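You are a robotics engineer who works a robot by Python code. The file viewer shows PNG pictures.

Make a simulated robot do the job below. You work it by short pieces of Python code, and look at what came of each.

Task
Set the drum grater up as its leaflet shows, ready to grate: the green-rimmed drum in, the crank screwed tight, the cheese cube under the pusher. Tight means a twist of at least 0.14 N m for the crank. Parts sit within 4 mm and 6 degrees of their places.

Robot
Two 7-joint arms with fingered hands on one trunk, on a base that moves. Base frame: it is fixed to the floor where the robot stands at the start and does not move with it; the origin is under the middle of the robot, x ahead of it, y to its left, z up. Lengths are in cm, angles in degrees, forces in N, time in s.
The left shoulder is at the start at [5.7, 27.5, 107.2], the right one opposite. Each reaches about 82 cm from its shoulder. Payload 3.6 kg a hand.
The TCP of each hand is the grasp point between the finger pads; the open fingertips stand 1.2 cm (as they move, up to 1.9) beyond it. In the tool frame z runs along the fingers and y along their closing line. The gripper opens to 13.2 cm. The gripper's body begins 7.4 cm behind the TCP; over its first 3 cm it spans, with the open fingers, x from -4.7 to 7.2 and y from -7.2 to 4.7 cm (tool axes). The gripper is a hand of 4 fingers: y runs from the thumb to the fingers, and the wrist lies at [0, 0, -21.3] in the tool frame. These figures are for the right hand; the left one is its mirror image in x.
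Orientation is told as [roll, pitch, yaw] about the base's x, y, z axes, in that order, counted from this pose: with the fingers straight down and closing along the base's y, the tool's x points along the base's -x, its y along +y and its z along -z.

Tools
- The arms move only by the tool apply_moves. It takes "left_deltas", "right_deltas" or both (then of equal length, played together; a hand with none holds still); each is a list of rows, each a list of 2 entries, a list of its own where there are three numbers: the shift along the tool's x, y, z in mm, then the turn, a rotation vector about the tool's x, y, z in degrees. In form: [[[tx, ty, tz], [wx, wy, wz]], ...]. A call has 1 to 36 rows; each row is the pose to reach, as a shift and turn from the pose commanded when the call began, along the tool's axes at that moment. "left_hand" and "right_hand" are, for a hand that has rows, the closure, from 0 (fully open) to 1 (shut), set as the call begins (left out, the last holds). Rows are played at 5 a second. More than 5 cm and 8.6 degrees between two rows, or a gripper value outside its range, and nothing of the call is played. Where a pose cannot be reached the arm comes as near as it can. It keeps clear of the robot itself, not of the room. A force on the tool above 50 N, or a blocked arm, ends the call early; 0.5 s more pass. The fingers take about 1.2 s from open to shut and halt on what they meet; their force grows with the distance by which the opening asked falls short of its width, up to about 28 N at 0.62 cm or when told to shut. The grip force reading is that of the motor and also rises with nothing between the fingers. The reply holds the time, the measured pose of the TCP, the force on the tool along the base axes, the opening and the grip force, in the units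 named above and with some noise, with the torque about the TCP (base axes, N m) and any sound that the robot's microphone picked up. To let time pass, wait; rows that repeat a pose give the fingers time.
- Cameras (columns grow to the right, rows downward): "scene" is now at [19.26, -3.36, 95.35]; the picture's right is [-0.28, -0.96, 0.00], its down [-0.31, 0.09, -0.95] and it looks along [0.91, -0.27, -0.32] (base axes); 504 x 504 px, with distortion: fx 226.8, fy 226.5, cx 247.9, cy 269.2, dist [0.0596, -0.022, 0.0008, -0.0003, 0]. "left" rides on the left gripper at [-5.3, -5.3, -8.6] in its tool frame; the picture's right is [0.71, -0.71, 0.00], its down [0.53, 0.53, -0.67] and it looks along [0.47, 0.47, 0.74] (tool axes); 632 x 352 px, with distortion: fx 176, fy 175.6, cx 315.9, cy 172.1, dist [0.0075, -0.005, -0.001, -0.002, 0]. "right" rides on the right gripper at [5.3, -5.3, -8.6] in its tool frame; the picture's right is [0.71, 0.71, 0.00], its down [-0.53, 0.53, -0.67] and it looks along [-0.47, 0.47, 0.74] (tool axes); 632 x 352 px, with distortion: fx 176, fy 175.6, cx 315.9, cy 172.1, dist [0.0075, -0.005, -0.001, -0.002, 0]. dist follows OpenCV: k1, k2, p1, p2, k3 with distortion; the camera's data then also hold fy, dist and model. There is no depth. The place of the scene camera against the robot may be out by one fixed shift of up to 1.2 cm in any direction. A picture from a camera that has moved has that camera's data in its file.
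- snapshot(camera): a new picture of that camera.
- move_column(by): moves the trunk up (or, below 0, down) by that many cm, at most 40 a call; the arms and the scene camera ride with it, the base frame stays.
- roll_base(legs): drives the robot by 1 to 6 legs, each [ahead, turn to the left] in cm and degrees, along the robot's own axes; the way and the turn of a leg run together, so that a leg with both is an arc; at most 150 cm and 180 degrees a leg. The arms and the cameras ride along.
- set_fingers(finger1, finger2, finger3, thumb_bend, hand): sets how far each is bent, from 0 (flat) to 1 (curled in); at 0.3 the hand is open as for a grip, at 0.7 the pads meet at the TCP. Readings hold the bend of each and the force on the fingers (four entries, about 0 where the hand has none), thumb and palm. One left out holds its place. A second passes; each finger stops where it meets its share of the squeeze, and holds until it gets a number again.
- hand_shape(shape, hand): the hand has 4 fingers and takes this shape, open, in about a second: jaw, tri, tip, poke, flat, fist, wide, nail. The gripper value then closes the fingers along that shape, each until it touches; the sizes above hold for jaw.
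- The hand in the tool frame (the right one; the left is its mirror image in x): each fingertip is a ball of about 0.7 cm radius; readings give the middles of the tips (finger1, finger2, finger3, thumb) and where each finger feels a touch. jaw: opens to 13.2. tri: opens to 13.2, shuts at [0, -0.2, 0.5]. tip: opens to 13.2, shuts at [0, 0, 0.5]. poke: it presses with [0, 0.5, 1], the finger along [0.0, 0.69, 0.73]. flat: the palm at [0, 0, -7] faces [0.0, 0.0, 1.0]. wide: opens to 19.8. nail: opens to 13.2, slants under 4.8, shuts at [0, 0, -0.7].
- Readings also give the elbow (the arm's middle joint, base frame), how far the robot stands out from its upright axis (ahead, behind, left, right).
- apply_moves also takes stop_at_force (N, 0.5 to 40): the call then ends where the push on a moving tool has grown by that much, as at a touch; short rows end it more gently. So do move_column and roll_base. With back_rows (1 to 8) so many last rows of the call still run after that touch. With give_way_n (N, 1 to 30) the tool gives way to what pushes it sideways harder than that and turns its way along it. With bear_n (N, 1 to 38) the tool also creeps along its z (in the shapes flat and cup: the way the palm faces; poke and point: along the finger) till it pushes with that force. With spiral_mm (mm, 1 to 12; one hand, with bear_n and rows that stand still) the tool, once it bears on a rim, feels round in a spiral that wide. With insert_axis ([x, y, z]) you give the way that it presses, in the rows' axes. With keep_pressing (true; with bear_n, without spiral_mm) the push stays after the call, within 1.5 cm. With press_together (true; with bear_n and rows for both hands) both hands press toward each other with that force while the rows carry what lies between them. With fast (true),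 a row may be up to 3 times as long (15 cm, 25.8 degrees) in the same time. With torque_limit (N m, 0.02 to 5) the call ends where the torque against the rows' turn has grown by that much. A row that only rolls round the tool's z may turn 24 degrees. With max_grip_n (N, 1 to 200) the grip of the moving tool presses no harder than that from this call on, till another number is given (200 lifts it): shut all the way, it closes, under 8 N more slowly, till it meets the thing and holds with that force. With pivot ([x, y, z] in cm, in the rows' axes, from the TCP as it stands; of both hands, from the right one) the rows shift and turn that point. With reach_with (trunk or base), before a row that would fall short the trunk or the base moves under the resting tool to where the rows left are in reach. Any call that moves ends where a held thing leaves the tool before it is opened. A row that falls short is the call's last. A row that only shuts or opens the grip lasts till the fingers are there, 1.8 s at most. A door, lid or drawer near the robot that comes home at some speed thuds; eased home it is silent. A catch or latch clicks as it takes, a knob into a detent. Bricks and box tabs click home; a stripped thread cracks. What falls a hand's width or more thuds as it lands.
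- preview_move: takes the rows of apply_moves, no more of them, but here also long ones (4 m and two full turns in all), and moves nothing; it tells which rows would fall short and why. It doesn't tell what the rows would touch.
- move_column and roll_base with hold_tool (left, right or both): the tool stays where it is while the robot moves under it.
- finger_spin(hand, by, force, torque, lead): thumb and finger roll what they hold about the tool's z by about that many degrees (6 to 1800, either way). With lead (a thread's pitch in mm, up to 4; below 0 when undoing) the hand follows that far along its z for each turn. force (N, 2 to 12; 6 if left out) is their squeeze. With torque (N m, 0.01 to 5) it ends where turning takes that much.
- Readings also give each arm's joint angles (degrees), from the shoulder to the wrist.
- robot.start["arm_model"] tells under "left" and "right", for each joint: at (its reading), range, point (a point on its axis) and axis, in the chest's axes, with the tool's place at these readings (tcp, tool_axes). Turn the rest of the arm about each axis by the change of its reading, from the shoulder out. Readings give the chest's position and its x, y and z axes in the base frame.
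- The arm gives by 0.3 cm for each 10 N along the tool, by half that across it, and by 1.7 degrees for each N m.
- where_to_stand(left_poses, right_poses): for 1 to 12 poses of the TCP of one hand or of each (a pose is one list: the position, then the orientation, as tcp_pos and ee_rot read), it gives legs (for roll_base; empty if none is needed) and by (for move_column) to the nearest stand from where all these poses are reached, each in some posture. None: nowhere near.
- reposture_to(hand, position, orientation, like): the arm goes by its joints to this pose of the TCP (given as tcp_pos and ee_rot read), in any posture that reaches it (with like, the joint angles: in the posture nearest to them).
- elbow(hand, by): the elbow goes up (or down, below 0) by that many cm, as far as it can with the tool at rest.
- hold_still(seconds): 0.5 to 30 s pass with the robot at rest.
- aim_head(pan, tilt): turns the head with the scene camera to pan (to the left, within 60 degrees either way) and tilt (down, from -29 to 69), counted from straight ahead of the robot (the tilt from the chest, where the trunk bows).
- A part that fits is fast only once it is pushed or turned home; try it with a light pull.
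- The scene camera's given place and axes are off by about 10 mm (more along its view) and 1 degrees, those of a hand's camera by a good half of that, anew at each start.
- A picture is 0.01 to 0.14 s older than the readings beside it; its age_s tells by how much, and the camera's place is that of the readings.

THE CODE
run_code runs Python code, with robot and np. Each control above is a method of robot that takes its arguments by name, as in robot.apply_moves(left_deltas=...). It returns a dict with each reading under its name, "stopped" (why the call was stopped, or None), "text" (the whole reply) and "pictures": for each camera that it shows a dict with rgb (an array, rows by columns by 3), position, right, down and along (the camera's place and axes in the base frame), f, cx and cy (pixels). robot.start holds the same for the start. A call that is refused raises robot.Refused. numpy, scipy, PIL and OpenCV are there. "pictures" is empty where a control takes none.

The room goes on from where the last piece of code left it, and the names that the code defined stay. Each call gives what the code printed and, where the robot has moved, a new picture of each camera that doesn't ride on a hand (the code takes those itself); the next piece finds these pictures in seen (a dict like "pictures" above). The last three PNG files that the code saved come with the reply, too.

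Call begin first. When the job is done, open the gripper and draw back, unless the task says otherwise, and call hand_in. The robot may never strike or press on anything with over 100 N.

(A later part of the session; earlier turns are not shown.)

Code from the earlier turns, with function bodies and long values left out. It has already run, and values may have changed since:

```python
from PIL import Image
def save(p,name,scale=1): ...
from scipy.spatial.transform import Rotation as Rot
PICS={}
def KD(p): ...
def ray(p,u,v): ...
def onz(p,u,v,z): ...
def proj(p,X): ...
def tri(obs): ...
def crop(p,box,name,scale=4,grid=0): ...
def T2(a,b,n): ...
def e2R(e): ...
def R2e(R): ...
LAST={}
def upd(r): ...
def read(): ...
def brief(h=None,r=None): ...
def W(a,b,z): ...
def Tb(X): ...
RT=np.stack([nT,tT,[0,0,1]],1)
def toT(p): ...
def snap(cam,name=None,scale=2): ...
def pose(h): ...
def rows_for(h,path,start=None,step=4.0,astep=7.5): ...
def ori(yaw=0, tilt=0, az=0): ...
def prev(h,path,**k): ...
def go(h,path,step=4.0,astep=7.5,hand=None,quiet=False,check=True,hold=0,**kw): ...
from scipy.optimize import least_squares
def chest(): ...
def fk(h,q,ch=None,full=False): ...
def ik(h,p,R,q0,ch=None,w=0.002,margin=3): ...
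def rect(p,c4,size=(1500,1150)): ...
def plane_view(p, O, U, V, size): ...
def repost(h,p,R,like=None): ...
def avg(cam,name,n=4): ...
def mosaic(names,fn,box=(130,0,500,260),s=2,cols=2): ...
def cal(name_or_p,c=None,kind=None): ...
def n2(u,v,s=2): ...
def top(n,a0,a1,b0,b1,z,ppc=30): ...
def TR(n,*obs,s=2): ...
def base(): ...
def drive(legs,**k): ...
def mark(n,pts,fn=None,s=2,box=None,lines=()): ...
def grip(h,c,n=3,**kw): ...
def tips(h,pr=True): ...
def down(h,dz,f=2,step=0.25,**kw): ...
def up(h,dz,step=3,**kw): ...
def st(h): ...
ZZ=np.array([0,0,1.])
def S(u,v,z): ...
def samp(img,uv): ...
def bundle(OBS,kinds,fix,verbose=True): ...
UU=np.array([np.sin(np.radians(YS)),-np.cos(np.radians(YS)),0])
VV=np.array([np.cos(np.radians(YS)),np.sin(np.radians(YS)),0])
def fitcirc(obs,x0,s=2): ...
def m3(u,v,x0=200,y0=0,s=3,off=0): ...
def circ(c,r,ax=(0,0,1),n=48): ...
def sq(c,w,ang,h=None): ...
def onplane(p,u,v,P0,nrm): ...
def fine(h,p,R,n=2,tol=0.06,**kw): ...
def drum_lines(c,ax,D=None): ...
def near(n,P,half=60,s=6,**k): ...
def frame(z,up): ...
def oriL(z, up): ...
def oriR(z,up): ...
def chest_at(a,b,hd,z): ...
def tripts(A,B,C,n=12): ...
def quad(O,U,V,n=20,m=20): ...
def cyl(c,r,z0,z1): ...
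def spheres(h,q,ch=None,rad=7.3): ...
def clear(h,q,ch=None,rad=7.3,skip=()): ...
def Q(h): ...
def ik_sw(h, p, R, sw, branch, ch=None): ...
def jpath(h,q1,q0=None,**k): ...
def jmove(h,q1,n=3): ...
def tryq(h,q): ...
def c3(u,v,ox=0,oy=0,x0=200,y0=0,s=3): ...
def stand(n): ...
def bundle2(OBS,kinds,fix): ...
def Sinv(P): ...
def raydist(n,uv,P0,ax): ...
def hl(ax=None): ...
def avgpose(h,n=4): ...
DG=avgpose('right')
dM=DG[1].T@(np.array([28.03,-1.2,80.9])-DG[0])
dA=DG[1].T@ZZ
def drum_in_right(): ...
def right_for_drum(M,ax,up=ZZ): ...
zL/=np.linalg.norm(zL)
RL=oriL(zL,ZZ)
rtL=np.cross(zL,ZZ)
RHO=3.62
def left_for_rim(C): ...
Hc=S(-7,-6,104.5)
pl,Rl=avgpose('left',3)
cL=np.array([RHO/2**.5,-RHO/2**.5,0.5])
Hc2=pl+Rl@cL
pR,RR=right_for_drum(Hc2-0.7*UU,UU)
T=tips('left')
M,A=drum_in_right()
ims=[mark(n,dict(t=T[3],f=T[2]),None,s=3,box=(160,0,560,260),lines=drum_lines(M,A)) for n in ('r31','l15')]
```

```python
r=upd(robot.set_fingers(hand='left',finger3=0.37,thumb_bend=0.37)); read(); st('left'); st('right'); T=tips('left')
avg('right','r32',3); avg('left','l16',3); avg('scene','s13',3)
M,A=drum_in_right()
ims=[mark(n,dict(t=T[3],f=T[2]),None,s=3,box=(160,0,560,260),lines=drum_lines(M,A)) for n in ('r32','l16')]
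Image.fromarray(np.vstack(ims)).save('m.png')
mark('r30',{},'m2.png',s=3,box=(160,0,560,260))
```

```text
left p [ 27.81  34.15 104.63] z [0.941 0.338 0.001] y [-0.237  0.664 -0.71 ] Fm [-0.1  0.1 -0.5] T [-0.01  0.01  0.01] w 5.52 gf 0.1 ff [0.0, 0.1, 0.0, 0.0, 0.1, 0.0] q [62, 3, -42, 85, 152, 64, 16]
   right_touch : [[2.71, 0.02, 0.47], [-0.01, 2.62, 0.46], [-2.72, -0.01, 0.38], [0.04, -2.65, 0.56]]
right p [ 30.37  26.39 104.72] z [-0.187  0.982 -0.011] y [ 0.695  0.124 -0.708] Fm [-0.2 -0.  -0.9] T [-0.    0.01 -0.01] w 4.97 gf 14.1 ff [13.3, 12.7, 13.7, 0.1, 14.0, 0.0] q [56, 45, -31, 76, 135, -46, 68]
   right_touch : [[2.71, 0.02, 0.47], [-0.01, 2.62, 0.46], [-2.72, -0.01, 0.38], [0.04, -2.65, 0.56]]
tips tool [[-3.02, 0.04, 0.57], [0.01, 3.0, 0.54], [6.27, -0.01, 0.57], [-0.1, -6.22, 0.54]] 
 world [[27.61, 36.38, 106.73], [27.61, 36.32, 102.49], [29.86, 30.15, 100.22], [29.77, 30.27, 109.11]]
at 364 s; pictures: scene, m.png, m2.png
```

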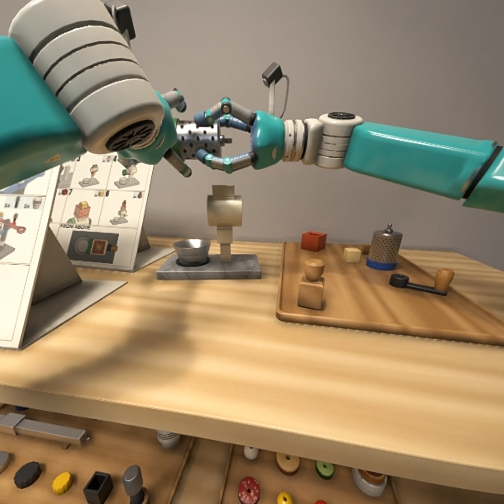

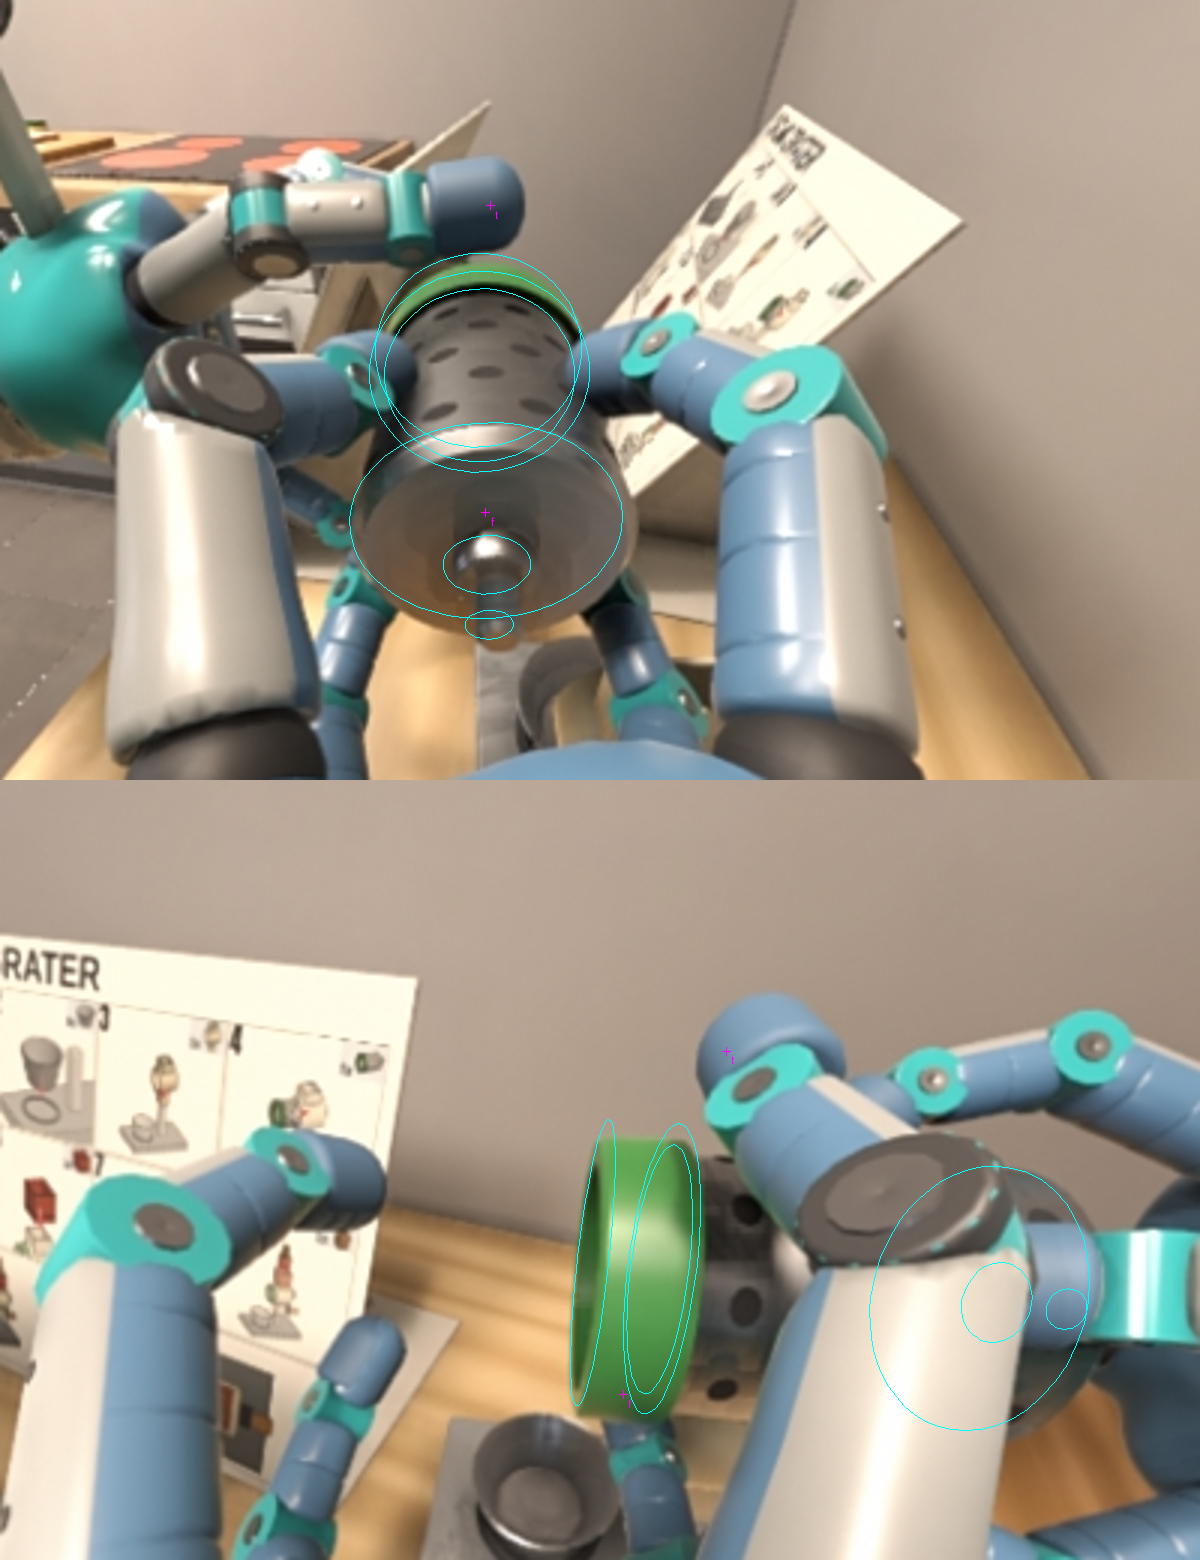

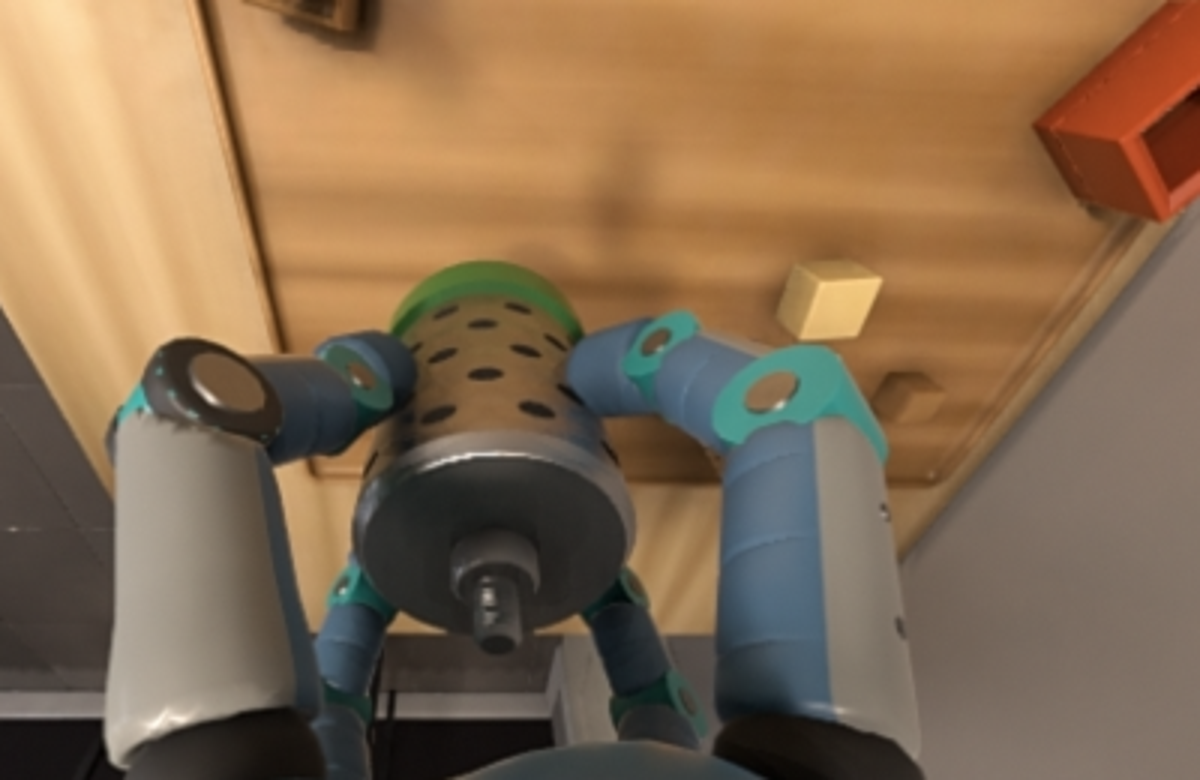

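```python
def avg(cam,name,n=4):
    ps=[snap(cam) for i in range(n)]; p=dict(ps[0]); p['rgb']=np.mean([q['rgb'] for q in ps],0)
    p['position']=np.mean([q['position'] for q in ps],0)
    Rm=Rot.from_matrix([np.stack([q['right'],q['down'],q['along']],1) for q in ps]).mean().as_matrix(); p['right'],p['down'],p['along']=Rm.T
    PICS[name]=p; return p
pl,Rl=avgpose('left',4)
RHO=3.4; cL=np.array([RHO/2**.5,-RHO/2**.5,0.55]); Hc2=pl+Rl@cL
pR,RR=right_for_drum(Hc2-0.75*UU+[0,0,0.15],UU); print(Hc2,pR)
fine('right',pR,RR,n=3)
def pair(b1,b2=None,h='left'):
    r=upd(robot.set_fingers(hand=h,finger3=b1,thumb_bend=b2 or b1)); read()
    T=np.array(LAST['left_fingertips']); print(b1,b2,'rho f3',T[2].round(2),'th',T[3].round(2),'ff',LAST['left_finger forces'],'FL',(RT.T@LAST['left_mean force']).round(1),'FR',(RT.T@LAST['right_mean force']).round(1),LAST.get('left_touch'))
for b in (0.42,0.44,0.455,0.47): pair(b)
avg('right','r32',3); avg('left','l16',3)
M,A=drum_in_right(); T=tips('left')
ims=[mark(n,dict(t=T[3],f=T[2]),None,s=3,box=(160,0,560,260),lines=drum_lines(M,A)) for n in ('r32','l16')]
Image.fromarray(np.vstack(ims)).save('m.png')
```

```text
[ 29.47670291  31.14187154 104.64254676] [ 30.39622353  26.56329071 104.77646112]
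right p [ 30.51  26.67 104.68] z [-0.188  0.982 -0.014] y [ 0.698  0.124 -0.706] Fm [-0.4 -0.  -0.9] T [-0.03  0.01 -0.01] w 4.91 gf 14.1 ff [12.9, 11.4, 13.1, 0.0, 13.6, 0.1] q [56, 44, -31, 76, 134, -46, 68]
   right_touch : [[2.74, 0.0, 0.47], [0.0, 2.6, 0.43], [-2.59, -0.02, 0.52], [-0.02, -2.68, 0.51]]
0.42 None rho f3 [5.42 0.   0.62] th [ 0.03 -5.35  0.55] ff [0.0, 0.0, 0.0, 0.0, 0.2, 0.0] FL [0.  0.  0.3] FR [ 0.2 -0.2 -0.6] None
0.44 None rho f3 [ 4.91 -0.02  0.47] th [ 0.03 -5.12  0.62] ff [0.0, 0.0, 0.5, 0.0, 1.6, 0.0] FL [-0.9 -0.3  0.8] FR [ 0.5  0.2 -2.1] [None, None, [4.39, -0.42, 0.42], [0.42, -4.81, 0.75]]
0.455 None rho f3 [ 5.   -0.02  0.56] th [ 0.01 -4.72  0.46] ff [0.0, 0.1, 3.2, 0.0, 5.1, 0.1] FL [ 0.5 -0.6  2. ] FR [-0.1 -0.1 -2.6] [None, None, [4.61, -0.35, 0.54], [0.28, -4.4, 0.57]]
0.47 None rho f3 [ 5.01 -0.02  0.6 ] th [ 0.02 -4.55  0.54] ff [0.1, 0.1, 8.1, 0.1, 11.0, 0.1] FL [ 0.1 -1.2  2.9] FR [-0.1  1.3 -3.8] [None, None, [4.6, -0.28, 0.51], [0.33, -4.14, 0.63]]
tips tool [[-3.02, 0.04, 0.57], [0.01, 3.0, 0.54], [5.01, -0.02, 0.6], [0.02, -4.55, 0.54]] 
 world [[27.58, 36.23, 106.74], [27.59, 36.16, 102.51], [29.57, 30.84, 101.13], [29.37, 31.14, 107.86]]
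at 377 s; pictures: scene, m.png
```

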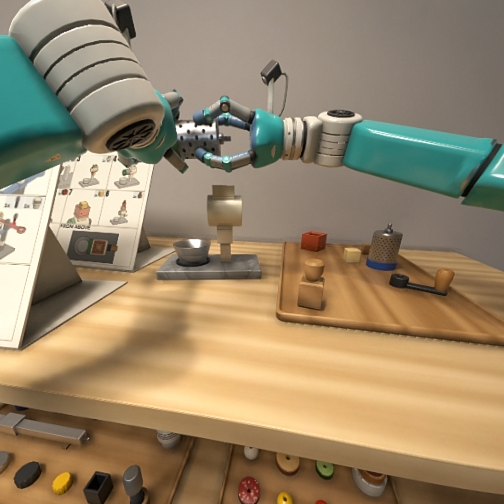

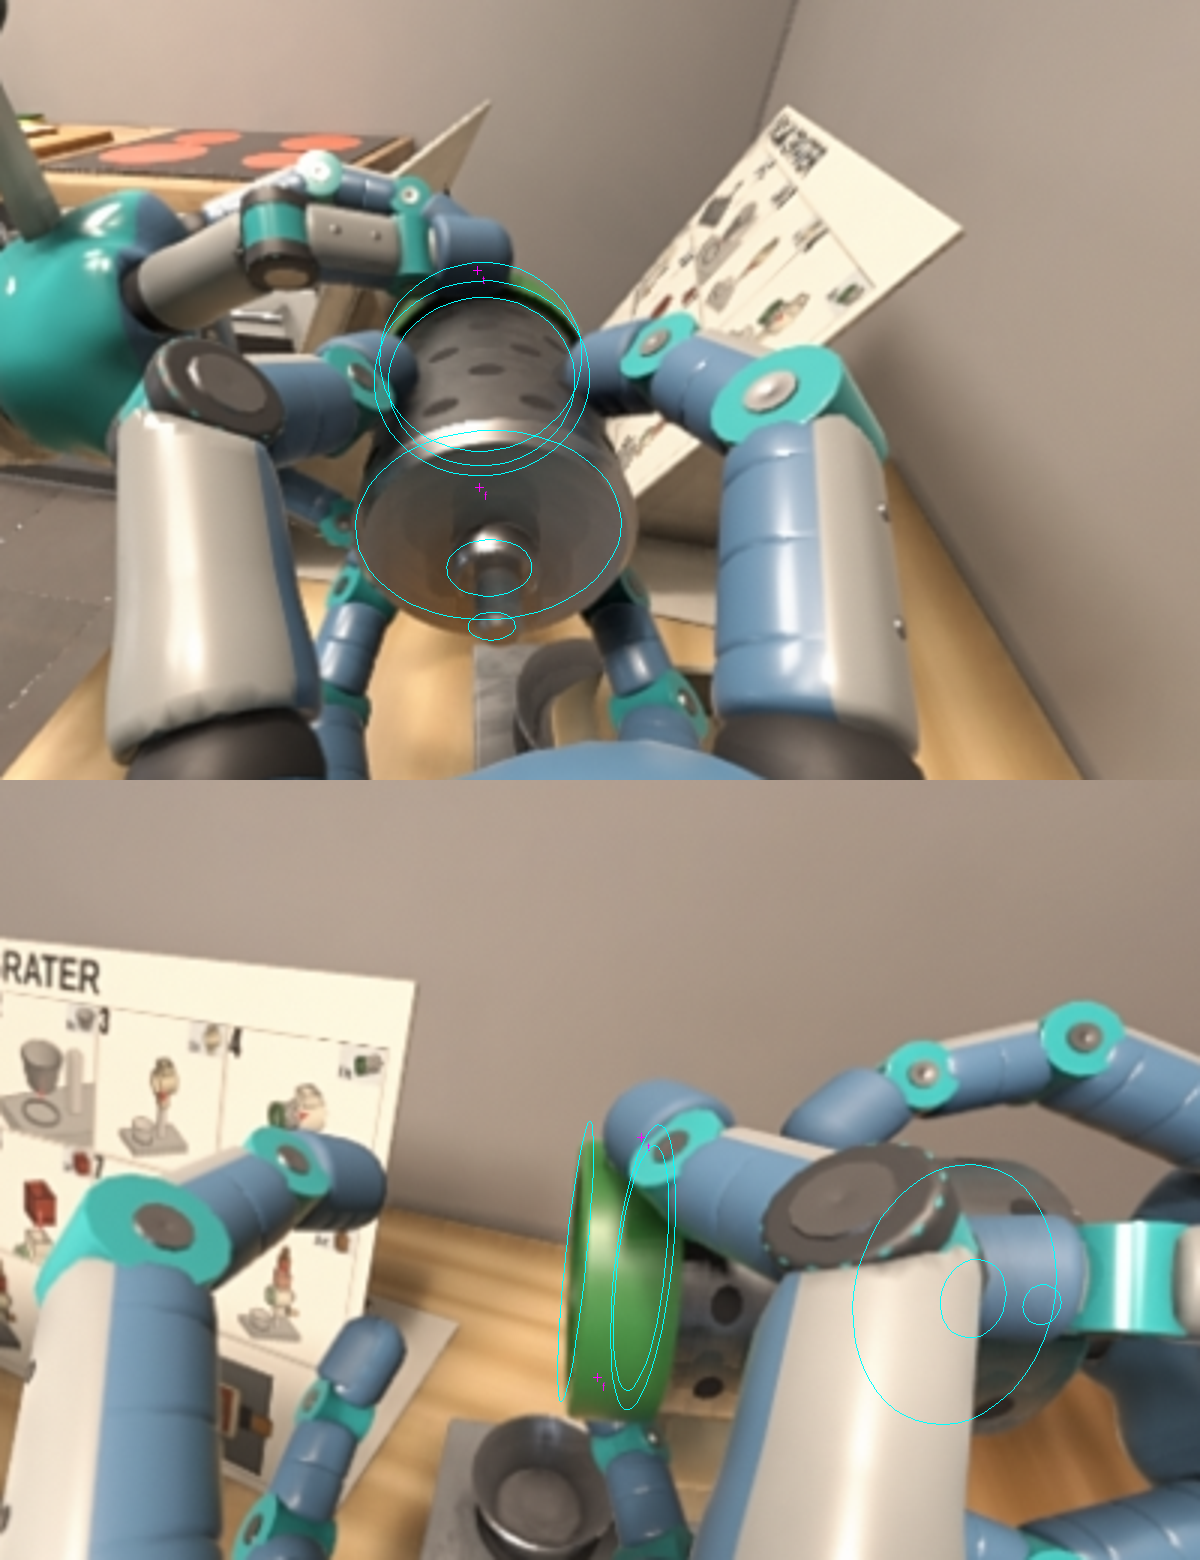

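```python
pair(0.485,0.46)
pair(0.50,0.46)
st('left'); st('right')
```

```text
0.485 0.46 rho f3 [4.85 0.04 0.69] th [ 0.07 -4.72  0.53] ff [0.0, 0.0, 8.2, 0.0, 10.4, 0.0] FL [-0.3 -0.6  1.6] FR [ 0.6  0.4 -2.6] [None, None, [4.5, -0.38, 0.6], [0.29, -4.38, 0.58]]
0.5 0.46 rho f3 [ 4.77 -0.01  0.6 ] th [ 0.07 -4.72  0.53] ff [0.0, 0.1, 7.4, 0.0, 9.6, 0.1] FL [ 0.4 -0.5  2.3] FR [-0.3  0.3 -3. ] [None, None, [4.54, -0.28, 0.61], [0.27, -4.39, 0.51]]
left p [ 27.78  34.05 104.6 ] z [0.941 0.34  0.002] y [-0.237  0.662 -0.711] Fm [ 0.4 -0.5  2.3] T [-0.02  0.02 -0.03] w 4.1 gf 9.1 ff [0.0, 0.1, 7.4, 0.0, 9.6, 0.1] q [62, 3, -42, 85, 152, 64, 16]
   left_touch : [None, None, [4.54, -0.28, 0.61], [0.27, -4.39, 0.51]]
   right_touch : [[2.61, 0.08, 0.47], [0.07, 2.61, 0.54], [-2.71, 0.0, 0.43], [-0.02, -2.78, 0.48]]
right p [ 30.38  26.6  104.72] z [-0.186  0.982 -0.015] y [ 0.699  0.122 -0.704] Fm [-0.3  0.3 -3. ] T [-0.17 -0.05  0.02] w 4.93 gf 13.4 ff [12.2, 12.5, 13.9, 0.0, 13.6, 0.1] q [56, 44, -31, 76, 134, -46, 68]
   left_touch : [None, None, [4.54, -0.28, 0.61], [0.27, -4.39, 0.51]]
   right_touch : [[2.61, 0.08, 0.47], [0.07, 2.61, 0.54], [-2.71, 0.0, 0.43], [-0.02, -2.78, 0.48]]
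at 381 s; pictures: scene
```

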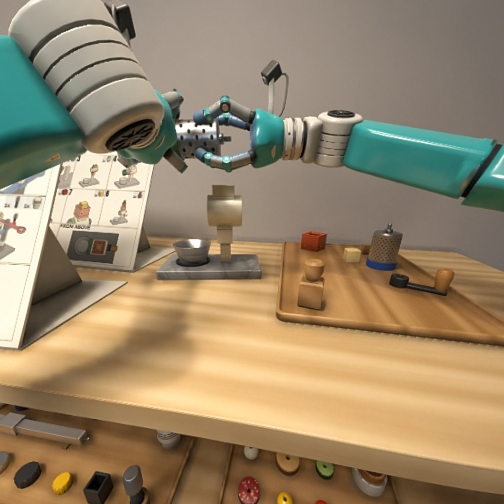

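```python
def nudge(h,d,n=2,**kw):
    p,R=pose(h); row=[(R.T@np.array(d,float)*10).tolist(),[0,0,0]]
    return upd(robot.apply_moves(**{h+'_deltas':[row]*n},**kw))
nudge('left',[0,0,0],max_grip_n=20)
pair(0.505,0.465)
nudge('right',[0,0,-0.08]); read(); st('left'); st('right')
```

```text
0.505 0.465 rho f3 [4.7  0.03 0.6 ] th [-0.05 -4.81  0.52] ff [0.1, 0.1, 9.1, 0.0, 10.8, 0.0] FL [ 0.2 -0.4  2.1] FR [-0.3  0.2 -2.9] [None, None, [4.34, -0.3, 0.53], [0.29, -4.49, 0.57]]
left p [ 27.66  34.17 104.61] z [0.942 0.337 0.004] y [-0.234  0.663 -0.711] Fm [ 0.3 -0.2  1.3] T [ 0.06 -0.01 -0.02] w 4.12 gf 10.0 ff [0.0, 0.0, 9.5, 0.1, 10.4, 0.0] q [62, 3, -42, 85, 152, 64, 16]
   left_touch : [None, None, [4.4, -0.3, 0.47], [0.36, -4.48, 0.62]]
   right_touch : [[2.65, 0.03, 0.53], [0.04, 2.62, 0.51], [-2.53, -0.02, 0.41], [-0.01, -2.69, 0.51]]
right p [ 30.34  26.55 104.8 ] z [-0.187  0.982 -0.012] y [ 0.697  0.124 -0.706] Fm [-0.1  0.3 -1.6] T [-0.11  0.03 -0.04] w 4.91 gf 14.1 ff [12.3, 12.5, 13.7, 0.1, 14.1, 0.0] q [56, 44, -31, 76, 134, -46, 68]
   left_touch : [None, None, [4.4, -0.3, 0.47], [0.36, -4.48, 0.62]]
   right_touch : [[2.65, 0.03, 0.53], [0.04, 2.62, 0.51], [-2.53, -0.02, 0.41], [-0.01, -2.69, 0.51]]
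at 385 s; pictures: scene
```

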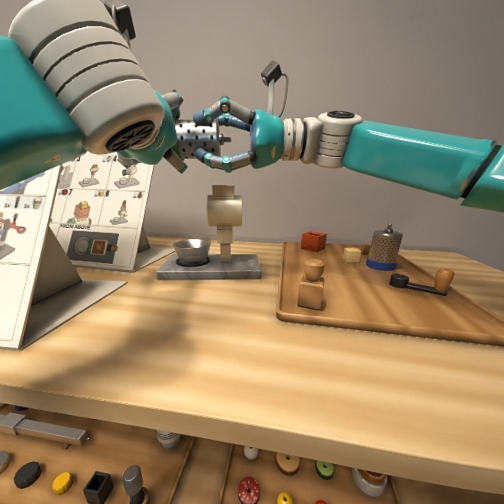

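```python
pair(0.52,0.47)
avg('left','l17',3)
grip('right',0.56,n=5); read(); st('left'); T=tips('left')
upd(robot.hold_still(seconds=2)); st('left')
avg('right','r33',3); avg('left','l18',3)
M,A=drum_in_right()
ims=[mark(n,dict(t=T[3],f=T[2]),None,s=3,box=(160,0,560,260),lines=drum_lines(M,A)) for n in ('r33','l18')]
Image.fromarray(np.vstack(ims)).save('m.png')
```

```text
0.52 0.47 rho f3 [4.88 0.06 0.62] th [ 0.04 -4.47  0.53] ff [0.1, 0.0, 13.0, 0.0, 14.6, 0.0] FL [ 0.6 -0.3  1.4] FR [-0.7  0.7 -2.5] [None, None, [4.65, -0.25, 0.53], [0.27, -4.28, 0.5]]
right p [ 30.34  26.54 104.83] z [-0.187  0.982 -0.009] y [ 0.698  0.127 -0.705] Fm [-0.   0.1 -0.6] T [0.02 0.01 0.  ] w 5.76 gf 0.1 ff [0.0, 0.0, 0.0, 0.1, 0.0, 0.0] q [56, 44, -31, 76, 134, -46, 68]
   left_touch : [None, None, [5.1, -0.22, 0.53], [0.3, -3.7, 0.5]]
left p [ 27.66  34.17 104.58] z [0.941 0.338 0.002] y [-0.237  0.665 -0.708] Fm [-0.   0.2  0.3] T [ 0.04  0.   -0.01] w 3.38 gf 13.8 ff [0.1, 0.0, 13.7, 0.1, 13.0, 0.0] q [62, 3, -42, 85, 152, 64, 16]
   left_touch : [None, None, [5.09, -0.19, 0.45], [0.19, -3.67, 0.46]]
tips tool [[-3.02, 0.04, 0.57], [0.01, 3.0, 0.54], [5.4, -0.05, 0.66], [0.04, -3.9, 0.4]] 
 world [[27.46, 36.4, 106.68], [27.46, 36.34, 102.45], [29.6, 30.76, 100.81], [28.97, 31.68, 107.32]]
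left p [ 27.66  34.18 104.57] z [0.941 0.338 0.002] y [-0.237  0.665 -0.708] Fm [-0.1  0.1 -0.1] T [0.07 0.03 0.02] w 3.38 gf 13.5 ff [0.1, 0.0, 13.7, 0.1, 12.9, 0.0] q [62, 3, -42, 85, 152, 64, 16]
   left_touch : [None, None, [5.16, -0.17, 0.5], [0.23, -3.67, 0.5]]
at 391 s; pictures: scene, m.png
```

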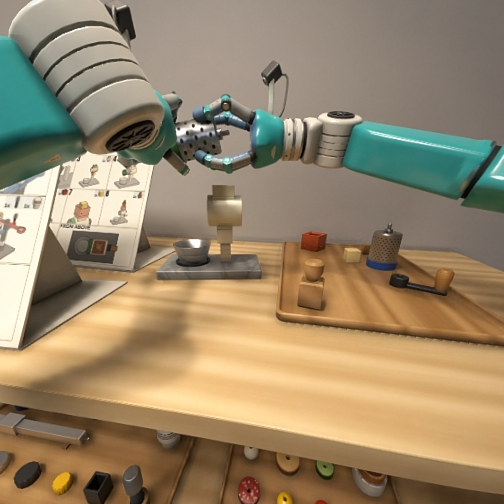

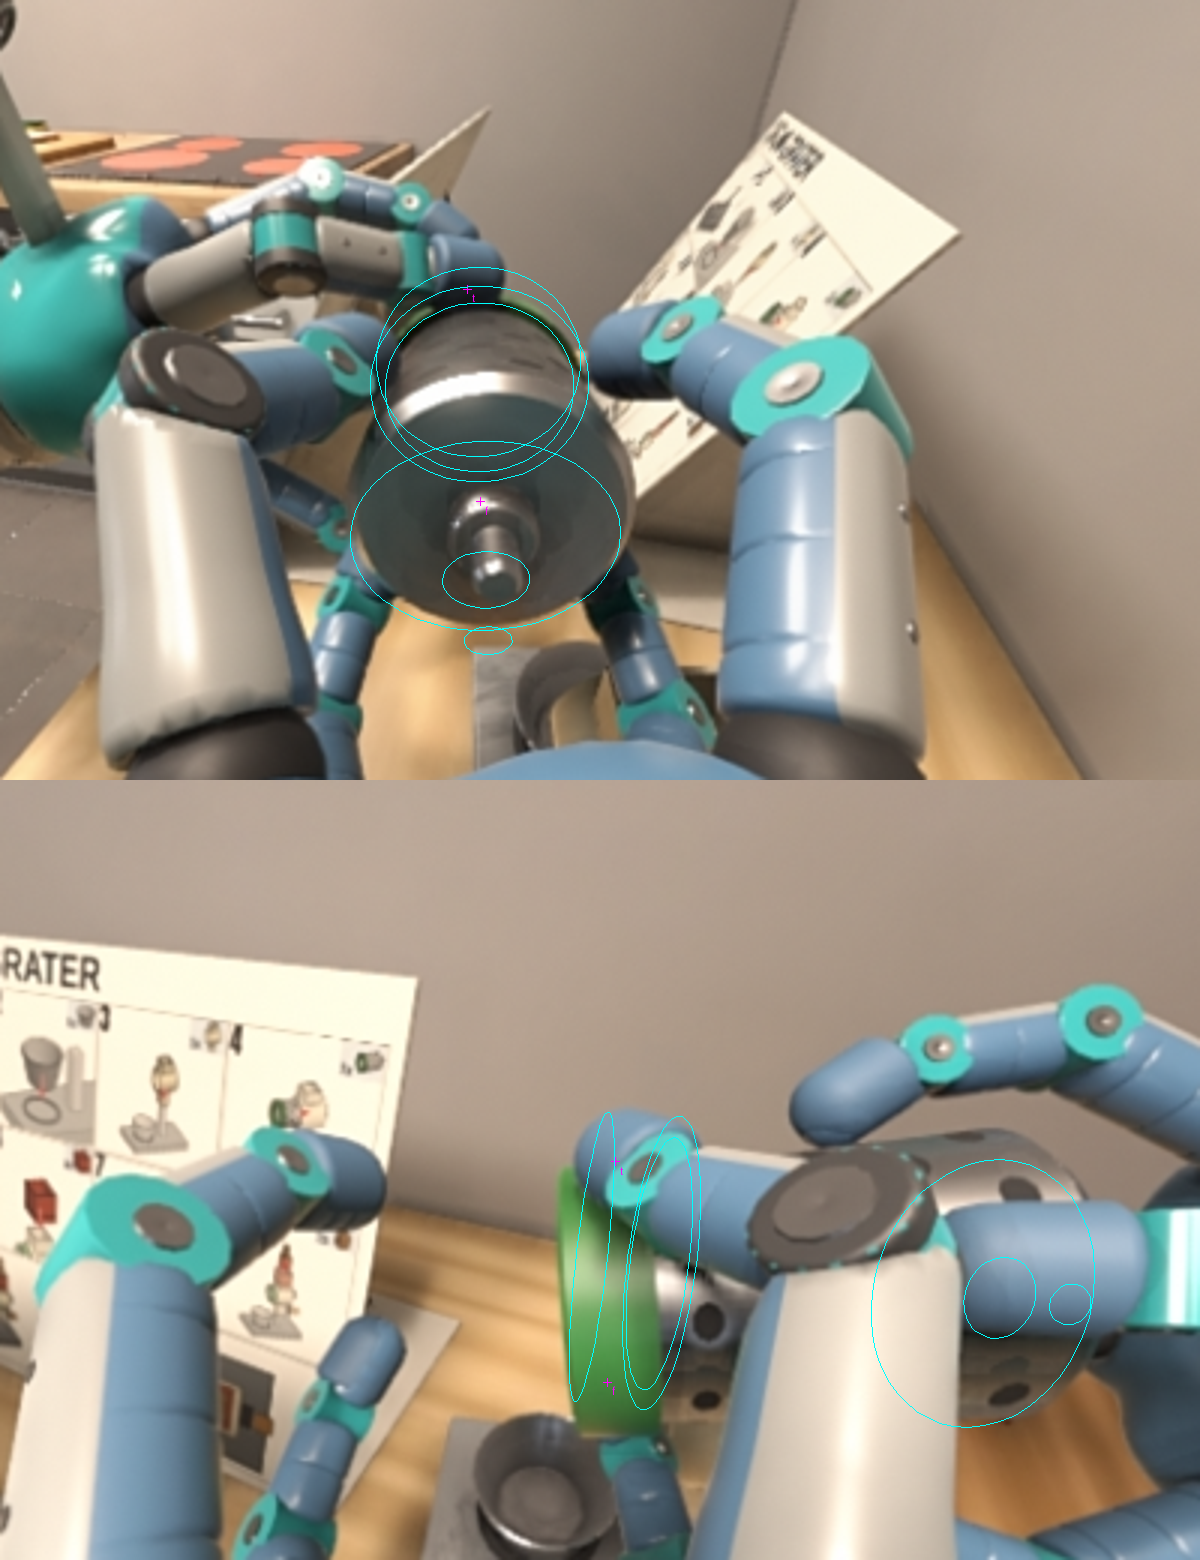

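```python
grip('right',0.3,n=4)
p,R=pose('right'); go('right',[(p+9*UU,R)],step=1.5,stop_at_force=3); read(); st('left')
grip('right',0.0,n=3)
avg('right','r34',3); avg('left','l19',3); avg('scene','s14',3)
pl,Rl=avgpose('left',3); T=tips('left'); Cc=(T[2]+T[3])/2; upv=(T[3]-T[2]); upv/=np.linalg.norm(upv)
A0=UU-upv*(UU@upv); A0/=np.linalg.norm(A0); M0=Cc-0.75*A0; print(M0,A0)
DR=[(3.0,0),(3.0,1.45),(2.6,1.45),(2.6,7.2),(0.8,8.1),(0.4,9.6)]
ims=[near('r34',Cc+3*A0,half=80,s=4,lines=drum_lines(M0,A0,DR)),near('l19',Cc+3*A0,half=80,s=4,lines=drum_lines(M0,A0,DR)),near('s14',Cc+3*A0,half=40,s=8,lines=drum_lines(M0,A0,DR))]
Image.fromarray(np.hstack(ims)).save('m.png')
```

```text
right p [ 30.34  26.54 104.83] z [-0.187  0.982 -0.009] y [ 0.698  0.127 -0.705] Fm [ 0.1  0.1 -0.2] T [ 0.01 -0.05  0.01] w 8.97 gf 0.1 ff [0.0, 0.1, 0.0, 0.1, 0.0, 0.0] q [56, 44, -31, 76, 134, -46, 68]
   left_touch : [None, None, [5.11, -0.21, 0.47], [0.27, -3.71, 0.45]]
right p [ 32.11  17.82 104.76] z [-0.187  0.982 -0.009] y [ 0.698  0.127 -0.705] F [-0.4  0.1 -1.2] T [-0.01 -0.    0.  ] w 8.97 gf 0.1 ff [0.0, 0.0, 0.0, 0.1, 0.0, 0.0] q [49, 54, -24, 79, 140, -54, 66]
   left_touch : [None, None, [5.13, -0.27, 0.52], [0.29, -3.73, 0.59]]
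left p [ 27.66  34.17 104.57] z [0.941 0.338 0.002] y [-0.237  0.665 -0.708] Fm [ 0.  -0.1 -0.1] T [0.05 0.   0.  ] w 3.38 gf 13.0 ff [0.1, 0.1, 13.6, 0.0, 12.8, 0.0] q [62, 3, -42, 85, 152, 64, 15]
   left_touch : [None, None, [5.07, -0.19, 0.51], [0.33, -3.66, 0.54]]
right p [ 32.11  17.84 104.74] z [-0.187  0.982 -0.009] y [ 0.698  0.127 -0.705] Fm [ 0.1  0.1 -0. ] T [-0.03  0.04  0.01] w 13.08 gf 0.1 ff [0.0, 0.0, 0.0, 0.0, 0.0, 0.0] q [49, 53, -24, 79, 140, -54, 66]
   left_touch : [None, None, [5.13, -0.2, 0.49], [0.24, -3.68, 0.53]]
tips tool [[-3.02, 0.04, 0.57], [0.01, 3.0, 0.54], [5.4, -0.05, 0.66], [0.04, -3.9, 0.4]] 
 world [[27.46, 36.41, 106.67], [27.46, 36.35, 102.44], [29.59, 30.77, 100.8], [28.97, 31.69, 107.31]]
[ 29.14417714  31.9583391  103.93396477] [ 0.18347399 -0.97070904  0.1551169 ]
at 400 s; pictures: scene, m.png
```

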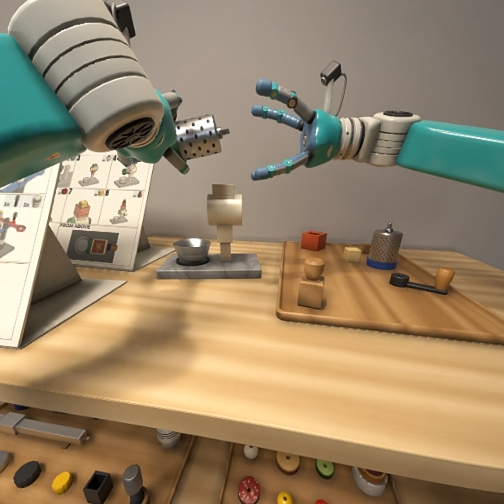

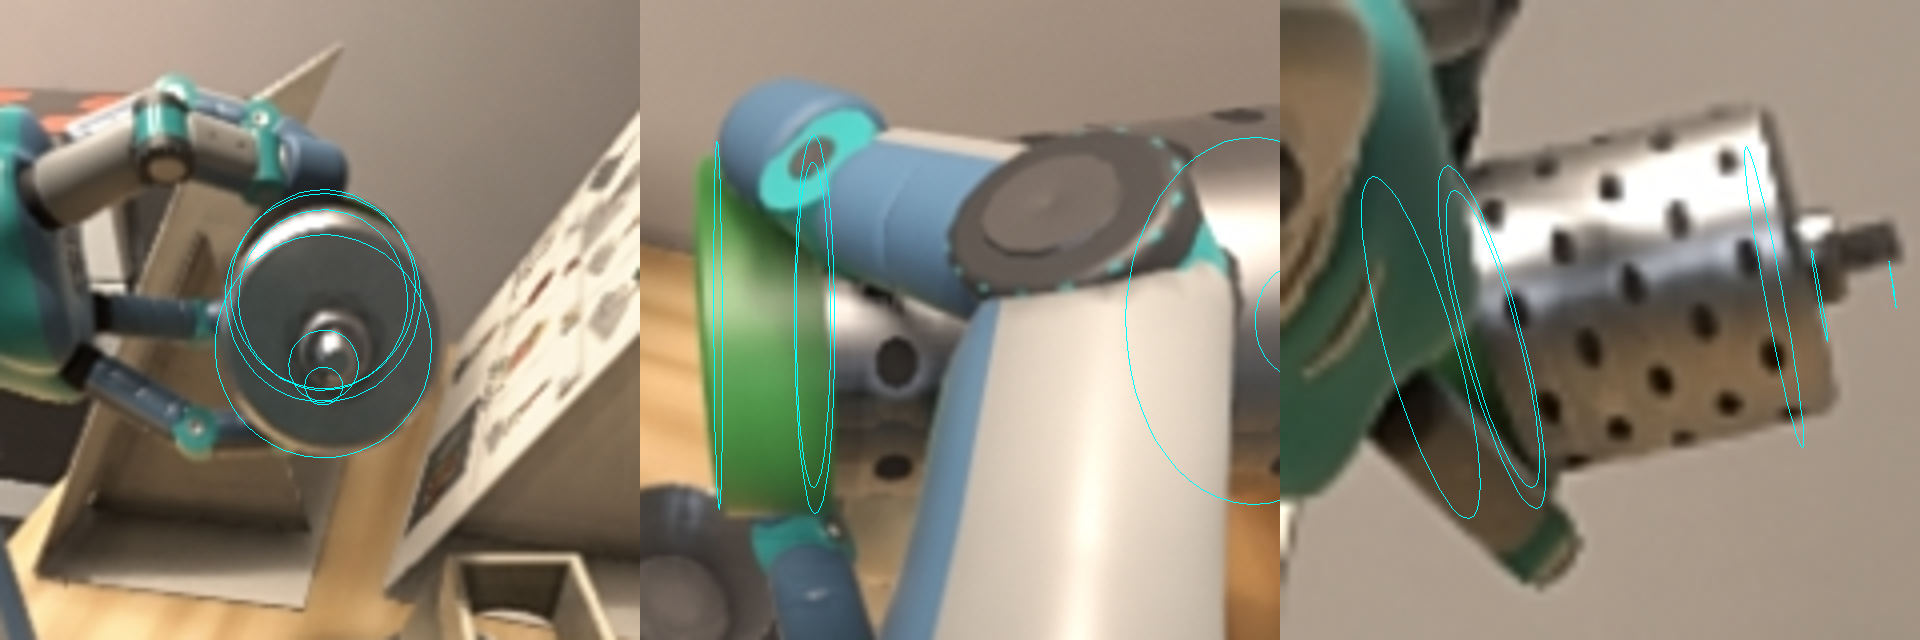

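```python
go('right',[([33,14,110],oriR([-0.1,0.8,-0.5],ZZ)),([31.5,23,114],oriR([-0.05,0.5,-0.85],ZZ))],step=3,stop_at_force=4); avg('right','r35',4); st('left')
p=PICS['r35']; crop(p,(200,0,440,200),'m.png',5,grid=20)
crop(PICS['s14'],(160,100,250,180),'m2.png',10,grid=10)
crop(PICS['l19'],(280,90,540,240),'m3.png',5,grid=20)
```

```text
right p [ 31.52  22.73 114.03] z [-0.053  0.501 -0.864] y [ 0.768 -0.532 -0.356] F [1.2 0.3 0.3] T [-0.01 -0.01  0.03] w 13.08 gf 0.1 ff [0.1, 0.0, 0.0, 0.1, 0.0, 0.0] q [102, 47, -58, 54, 108, -90, 103]
   left_touch : [None, None, [5.1, -0.14, 0.52], [0.34, -3.65, 0.54]]
left p [ 27.66  34.19 104.58] z [0.941 0.338 0.002] y [-0.237  0.665 -0.708] F [ 0.  -0.1  0.1] T [0.08 0.01 0.01] w 3.38 gf 13.4 ff [0.0, 0.1, 13.7, 0.0, 12.9, 0.1] q [62, 3, -42, 85, 152, 64, 16]
   left_touch : [None, None, [5.1, -0.14, 0.52], [0.34, -3.65, 0.54]]
at 407 s; pictures: scene, m.png, m2.png, m3.png
```

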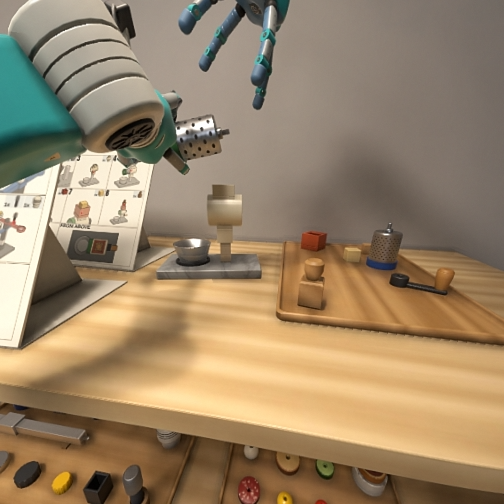

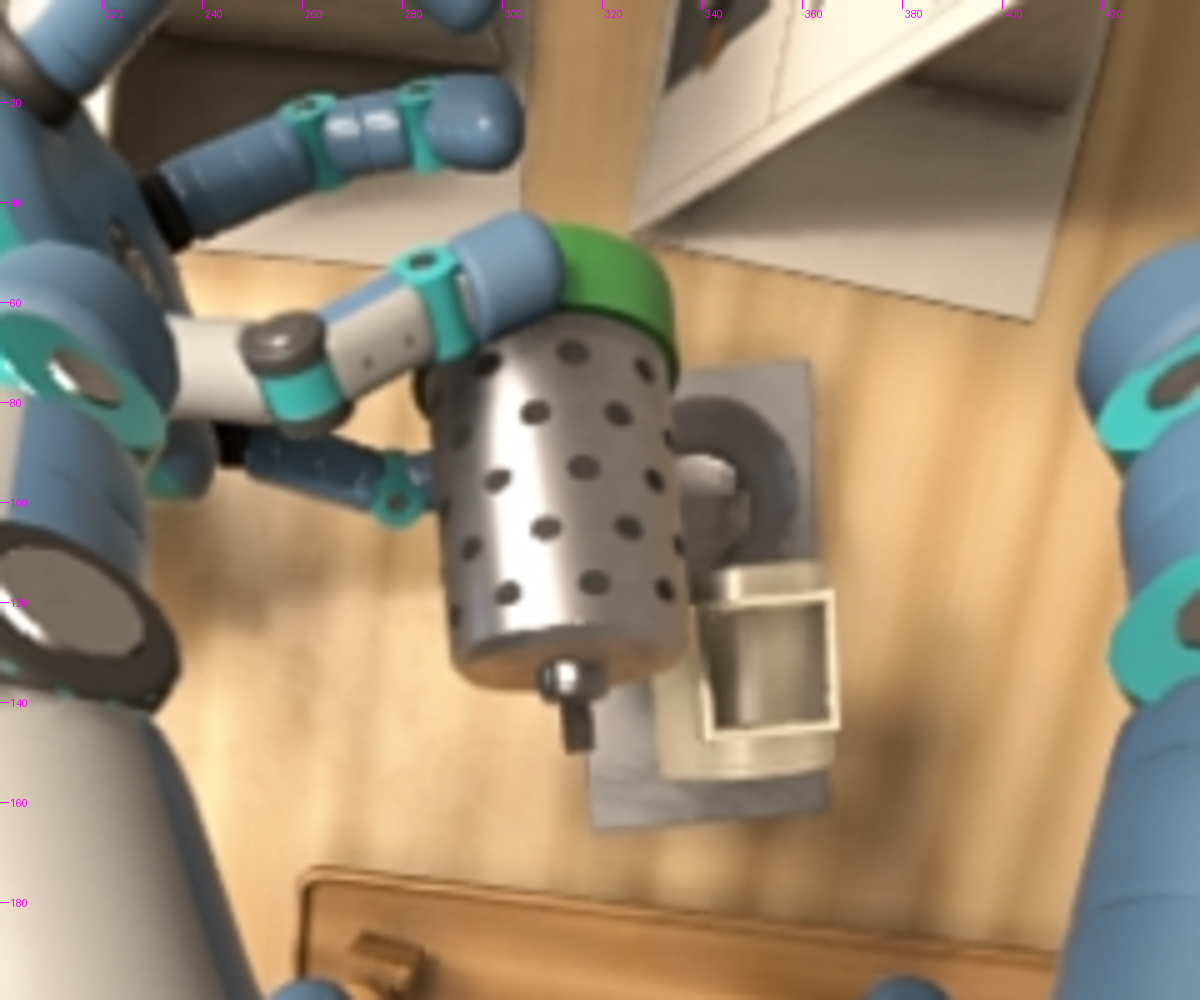

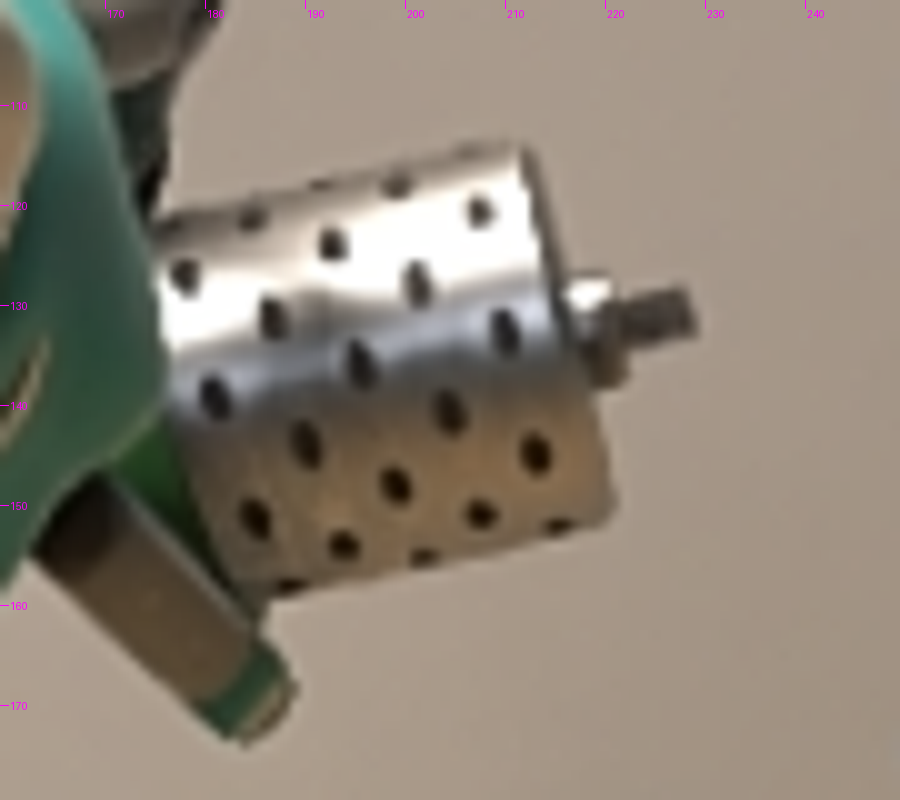

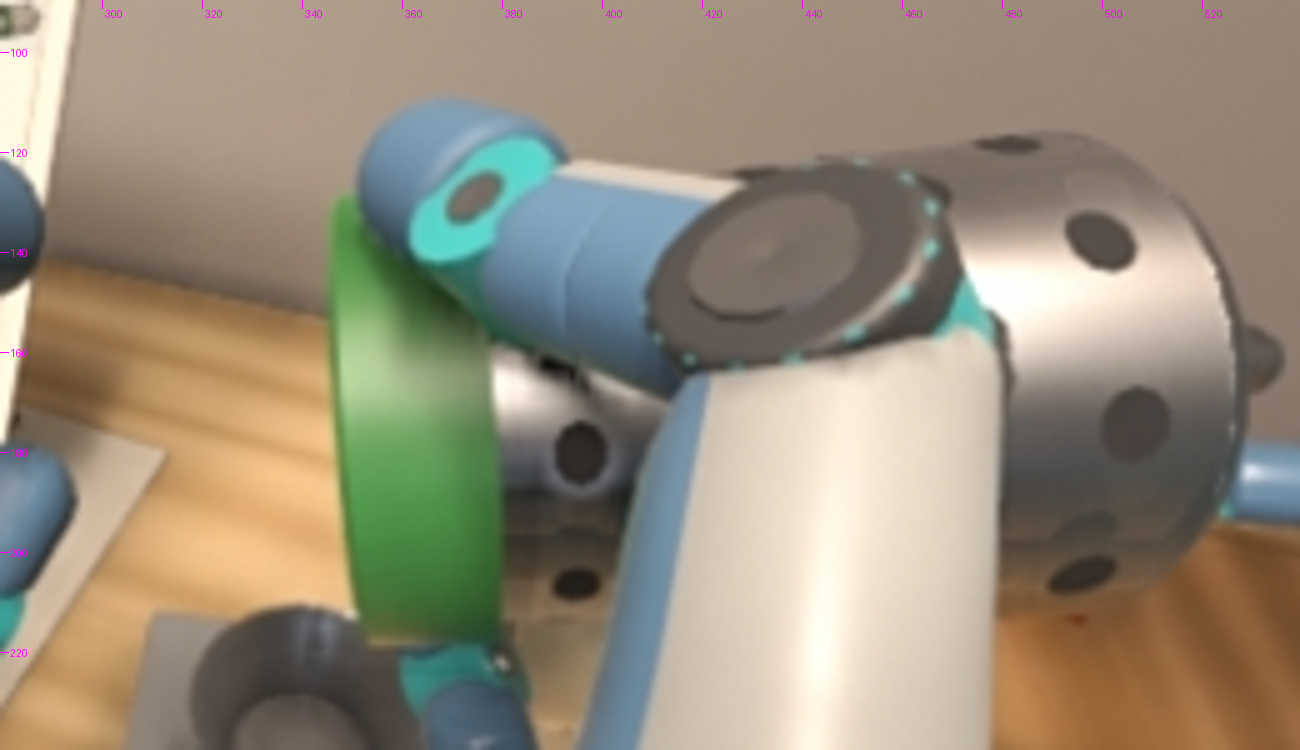

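```python
def nat(u,v,x0,y0,s): return ((u+.5)/s-.5+x0,(v+.5)/s-.5+y0)
def fit_drum(sil,circs,tipsobs,M0,A0,free_s=True):
    e1=np.cross(A0,ZZ); e1/=np.linalg.norm(e1); e2=np.cross(e1,A0)
    def unpack(x):
        A=A0+e1*x[3]+e2*x[4]; A/=np.linalg.norm(A); return M0+x[:3],A
    def f(x):
        M,A=unpack(x); r=[]
        def off(n,uv): return (uv[0]+x[7],uv[1]+x[8]) if n[0]=='s' else uv
        for n,uv,kind in sil:
            o,d=ray(cal(n),*off(n,uv)); nn=np.cross(d,A); nn/=np.linalg.norm(nn); r.append(abs((o-M)@nn)-(x[5] if kind=='b' else x[5]+0.4))
        for n,uv,(rad,hh) in circs:
            P=circ(M+A*hh,rad,A,200); o,d=ray(cal(n),*off(n,uv)); r.append(np.linalg.norm(np.cross(P-o,d),axis=1).min())
        for n,uv in tipsobs:
            o,d=ray(cal(n),*off(n,uv)); r+=list(np.cross(M+A*x[6]-o,d))
        return np.r_[r,0.02*x[7],0.02*x[8],(x[5]-2.6)*.5,(x[6]-9.6)*.2]
    o=least_squares(f,[0,0,0,0,0,2.6,9.6,0,0]); M,A=unpack(o.x); print('M',M.round(2),'A',A.round(3),'r,L,off',o.x[5:].round(2),'res',o.fun.round(2)); return M,A
a=lambda u,v:nat(u,v,200,0,5); b=lambda u,v:nat(u,v,160,100,10); c=lambda u,v:nat(u,v,280,90,5)
sil=[('r35',a(432,420),'b'),('r35',a(450,650),'b'),('r35',a(673,400),'b'),('r35',a(691,630),'b'),('r35',a(416,385),'r'),('r35',a(679,370),'r'),
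('s14',b(170,217),'b'),('s14',b(490,143),'b'),('s14',b(290,597),'b'),('s14',b(580,530),'b'),
('l19',c(750,168),'b'),('l19',c(1030,131),'b'),('l19',c(1070,600),'b'),('l19',c(345,193),'r'),('l19',c(400,645),'r')]
cs=[('r35',a(570,223),(3.0,0)),('r35',a(640,250),(3.0,0)),('l19',c(330,320),(3.0,0)),('l19',c(345,550),(3.0,0))]
Mf,Af=fit_drum(sil,cs,[('r35',a(579,750)),('s14',b(690,311))],M0,A0)
pl,Rl=avgpose('left',5); lM=Rl.T@(Mf-pl); lA=Rl.T@Af
print('pitch',np.degrees(np.arcsin(Af[2])),'yaw',np.degrees(np.arctan2(Af@VV,Af@UU)))
ims=[near('r34',Cc+3*A0,half=80,s=4,lines=drum_lines(Mf,Af,DR)),near('l19',Cc+3*A0,half=80,s=4,lines=drum_lines(Mf,Af,DR)),near('r35',Cc+3*A0,half=80,s=4,lines=drum_lines(Mf,Af,DR))]
Image.fromarray(np.hstack(ims)).save('m.png')
```

```text
M [ 29.32  32.07 103.62] A [ 0.192 -0.955  0.228] r,L,off [ 2.67  9.67 -1.17  3.34] res [ 0.    0.05  0.09  0.02 -0.11 -0.12  0.08  0.04  0.01  0.03 -0.01  0.01
 -0.03 -0.08  0.03  0.09  0.03  0.05  0.03 -0.01  0.04 -0.   -0.01  0.04
 -0.02 -0.02  0.07  0.03  0.01]
pitch 13.155147738815758 yaw 0.0943731656319436
at 409 s; pictures: scene, m.png
```

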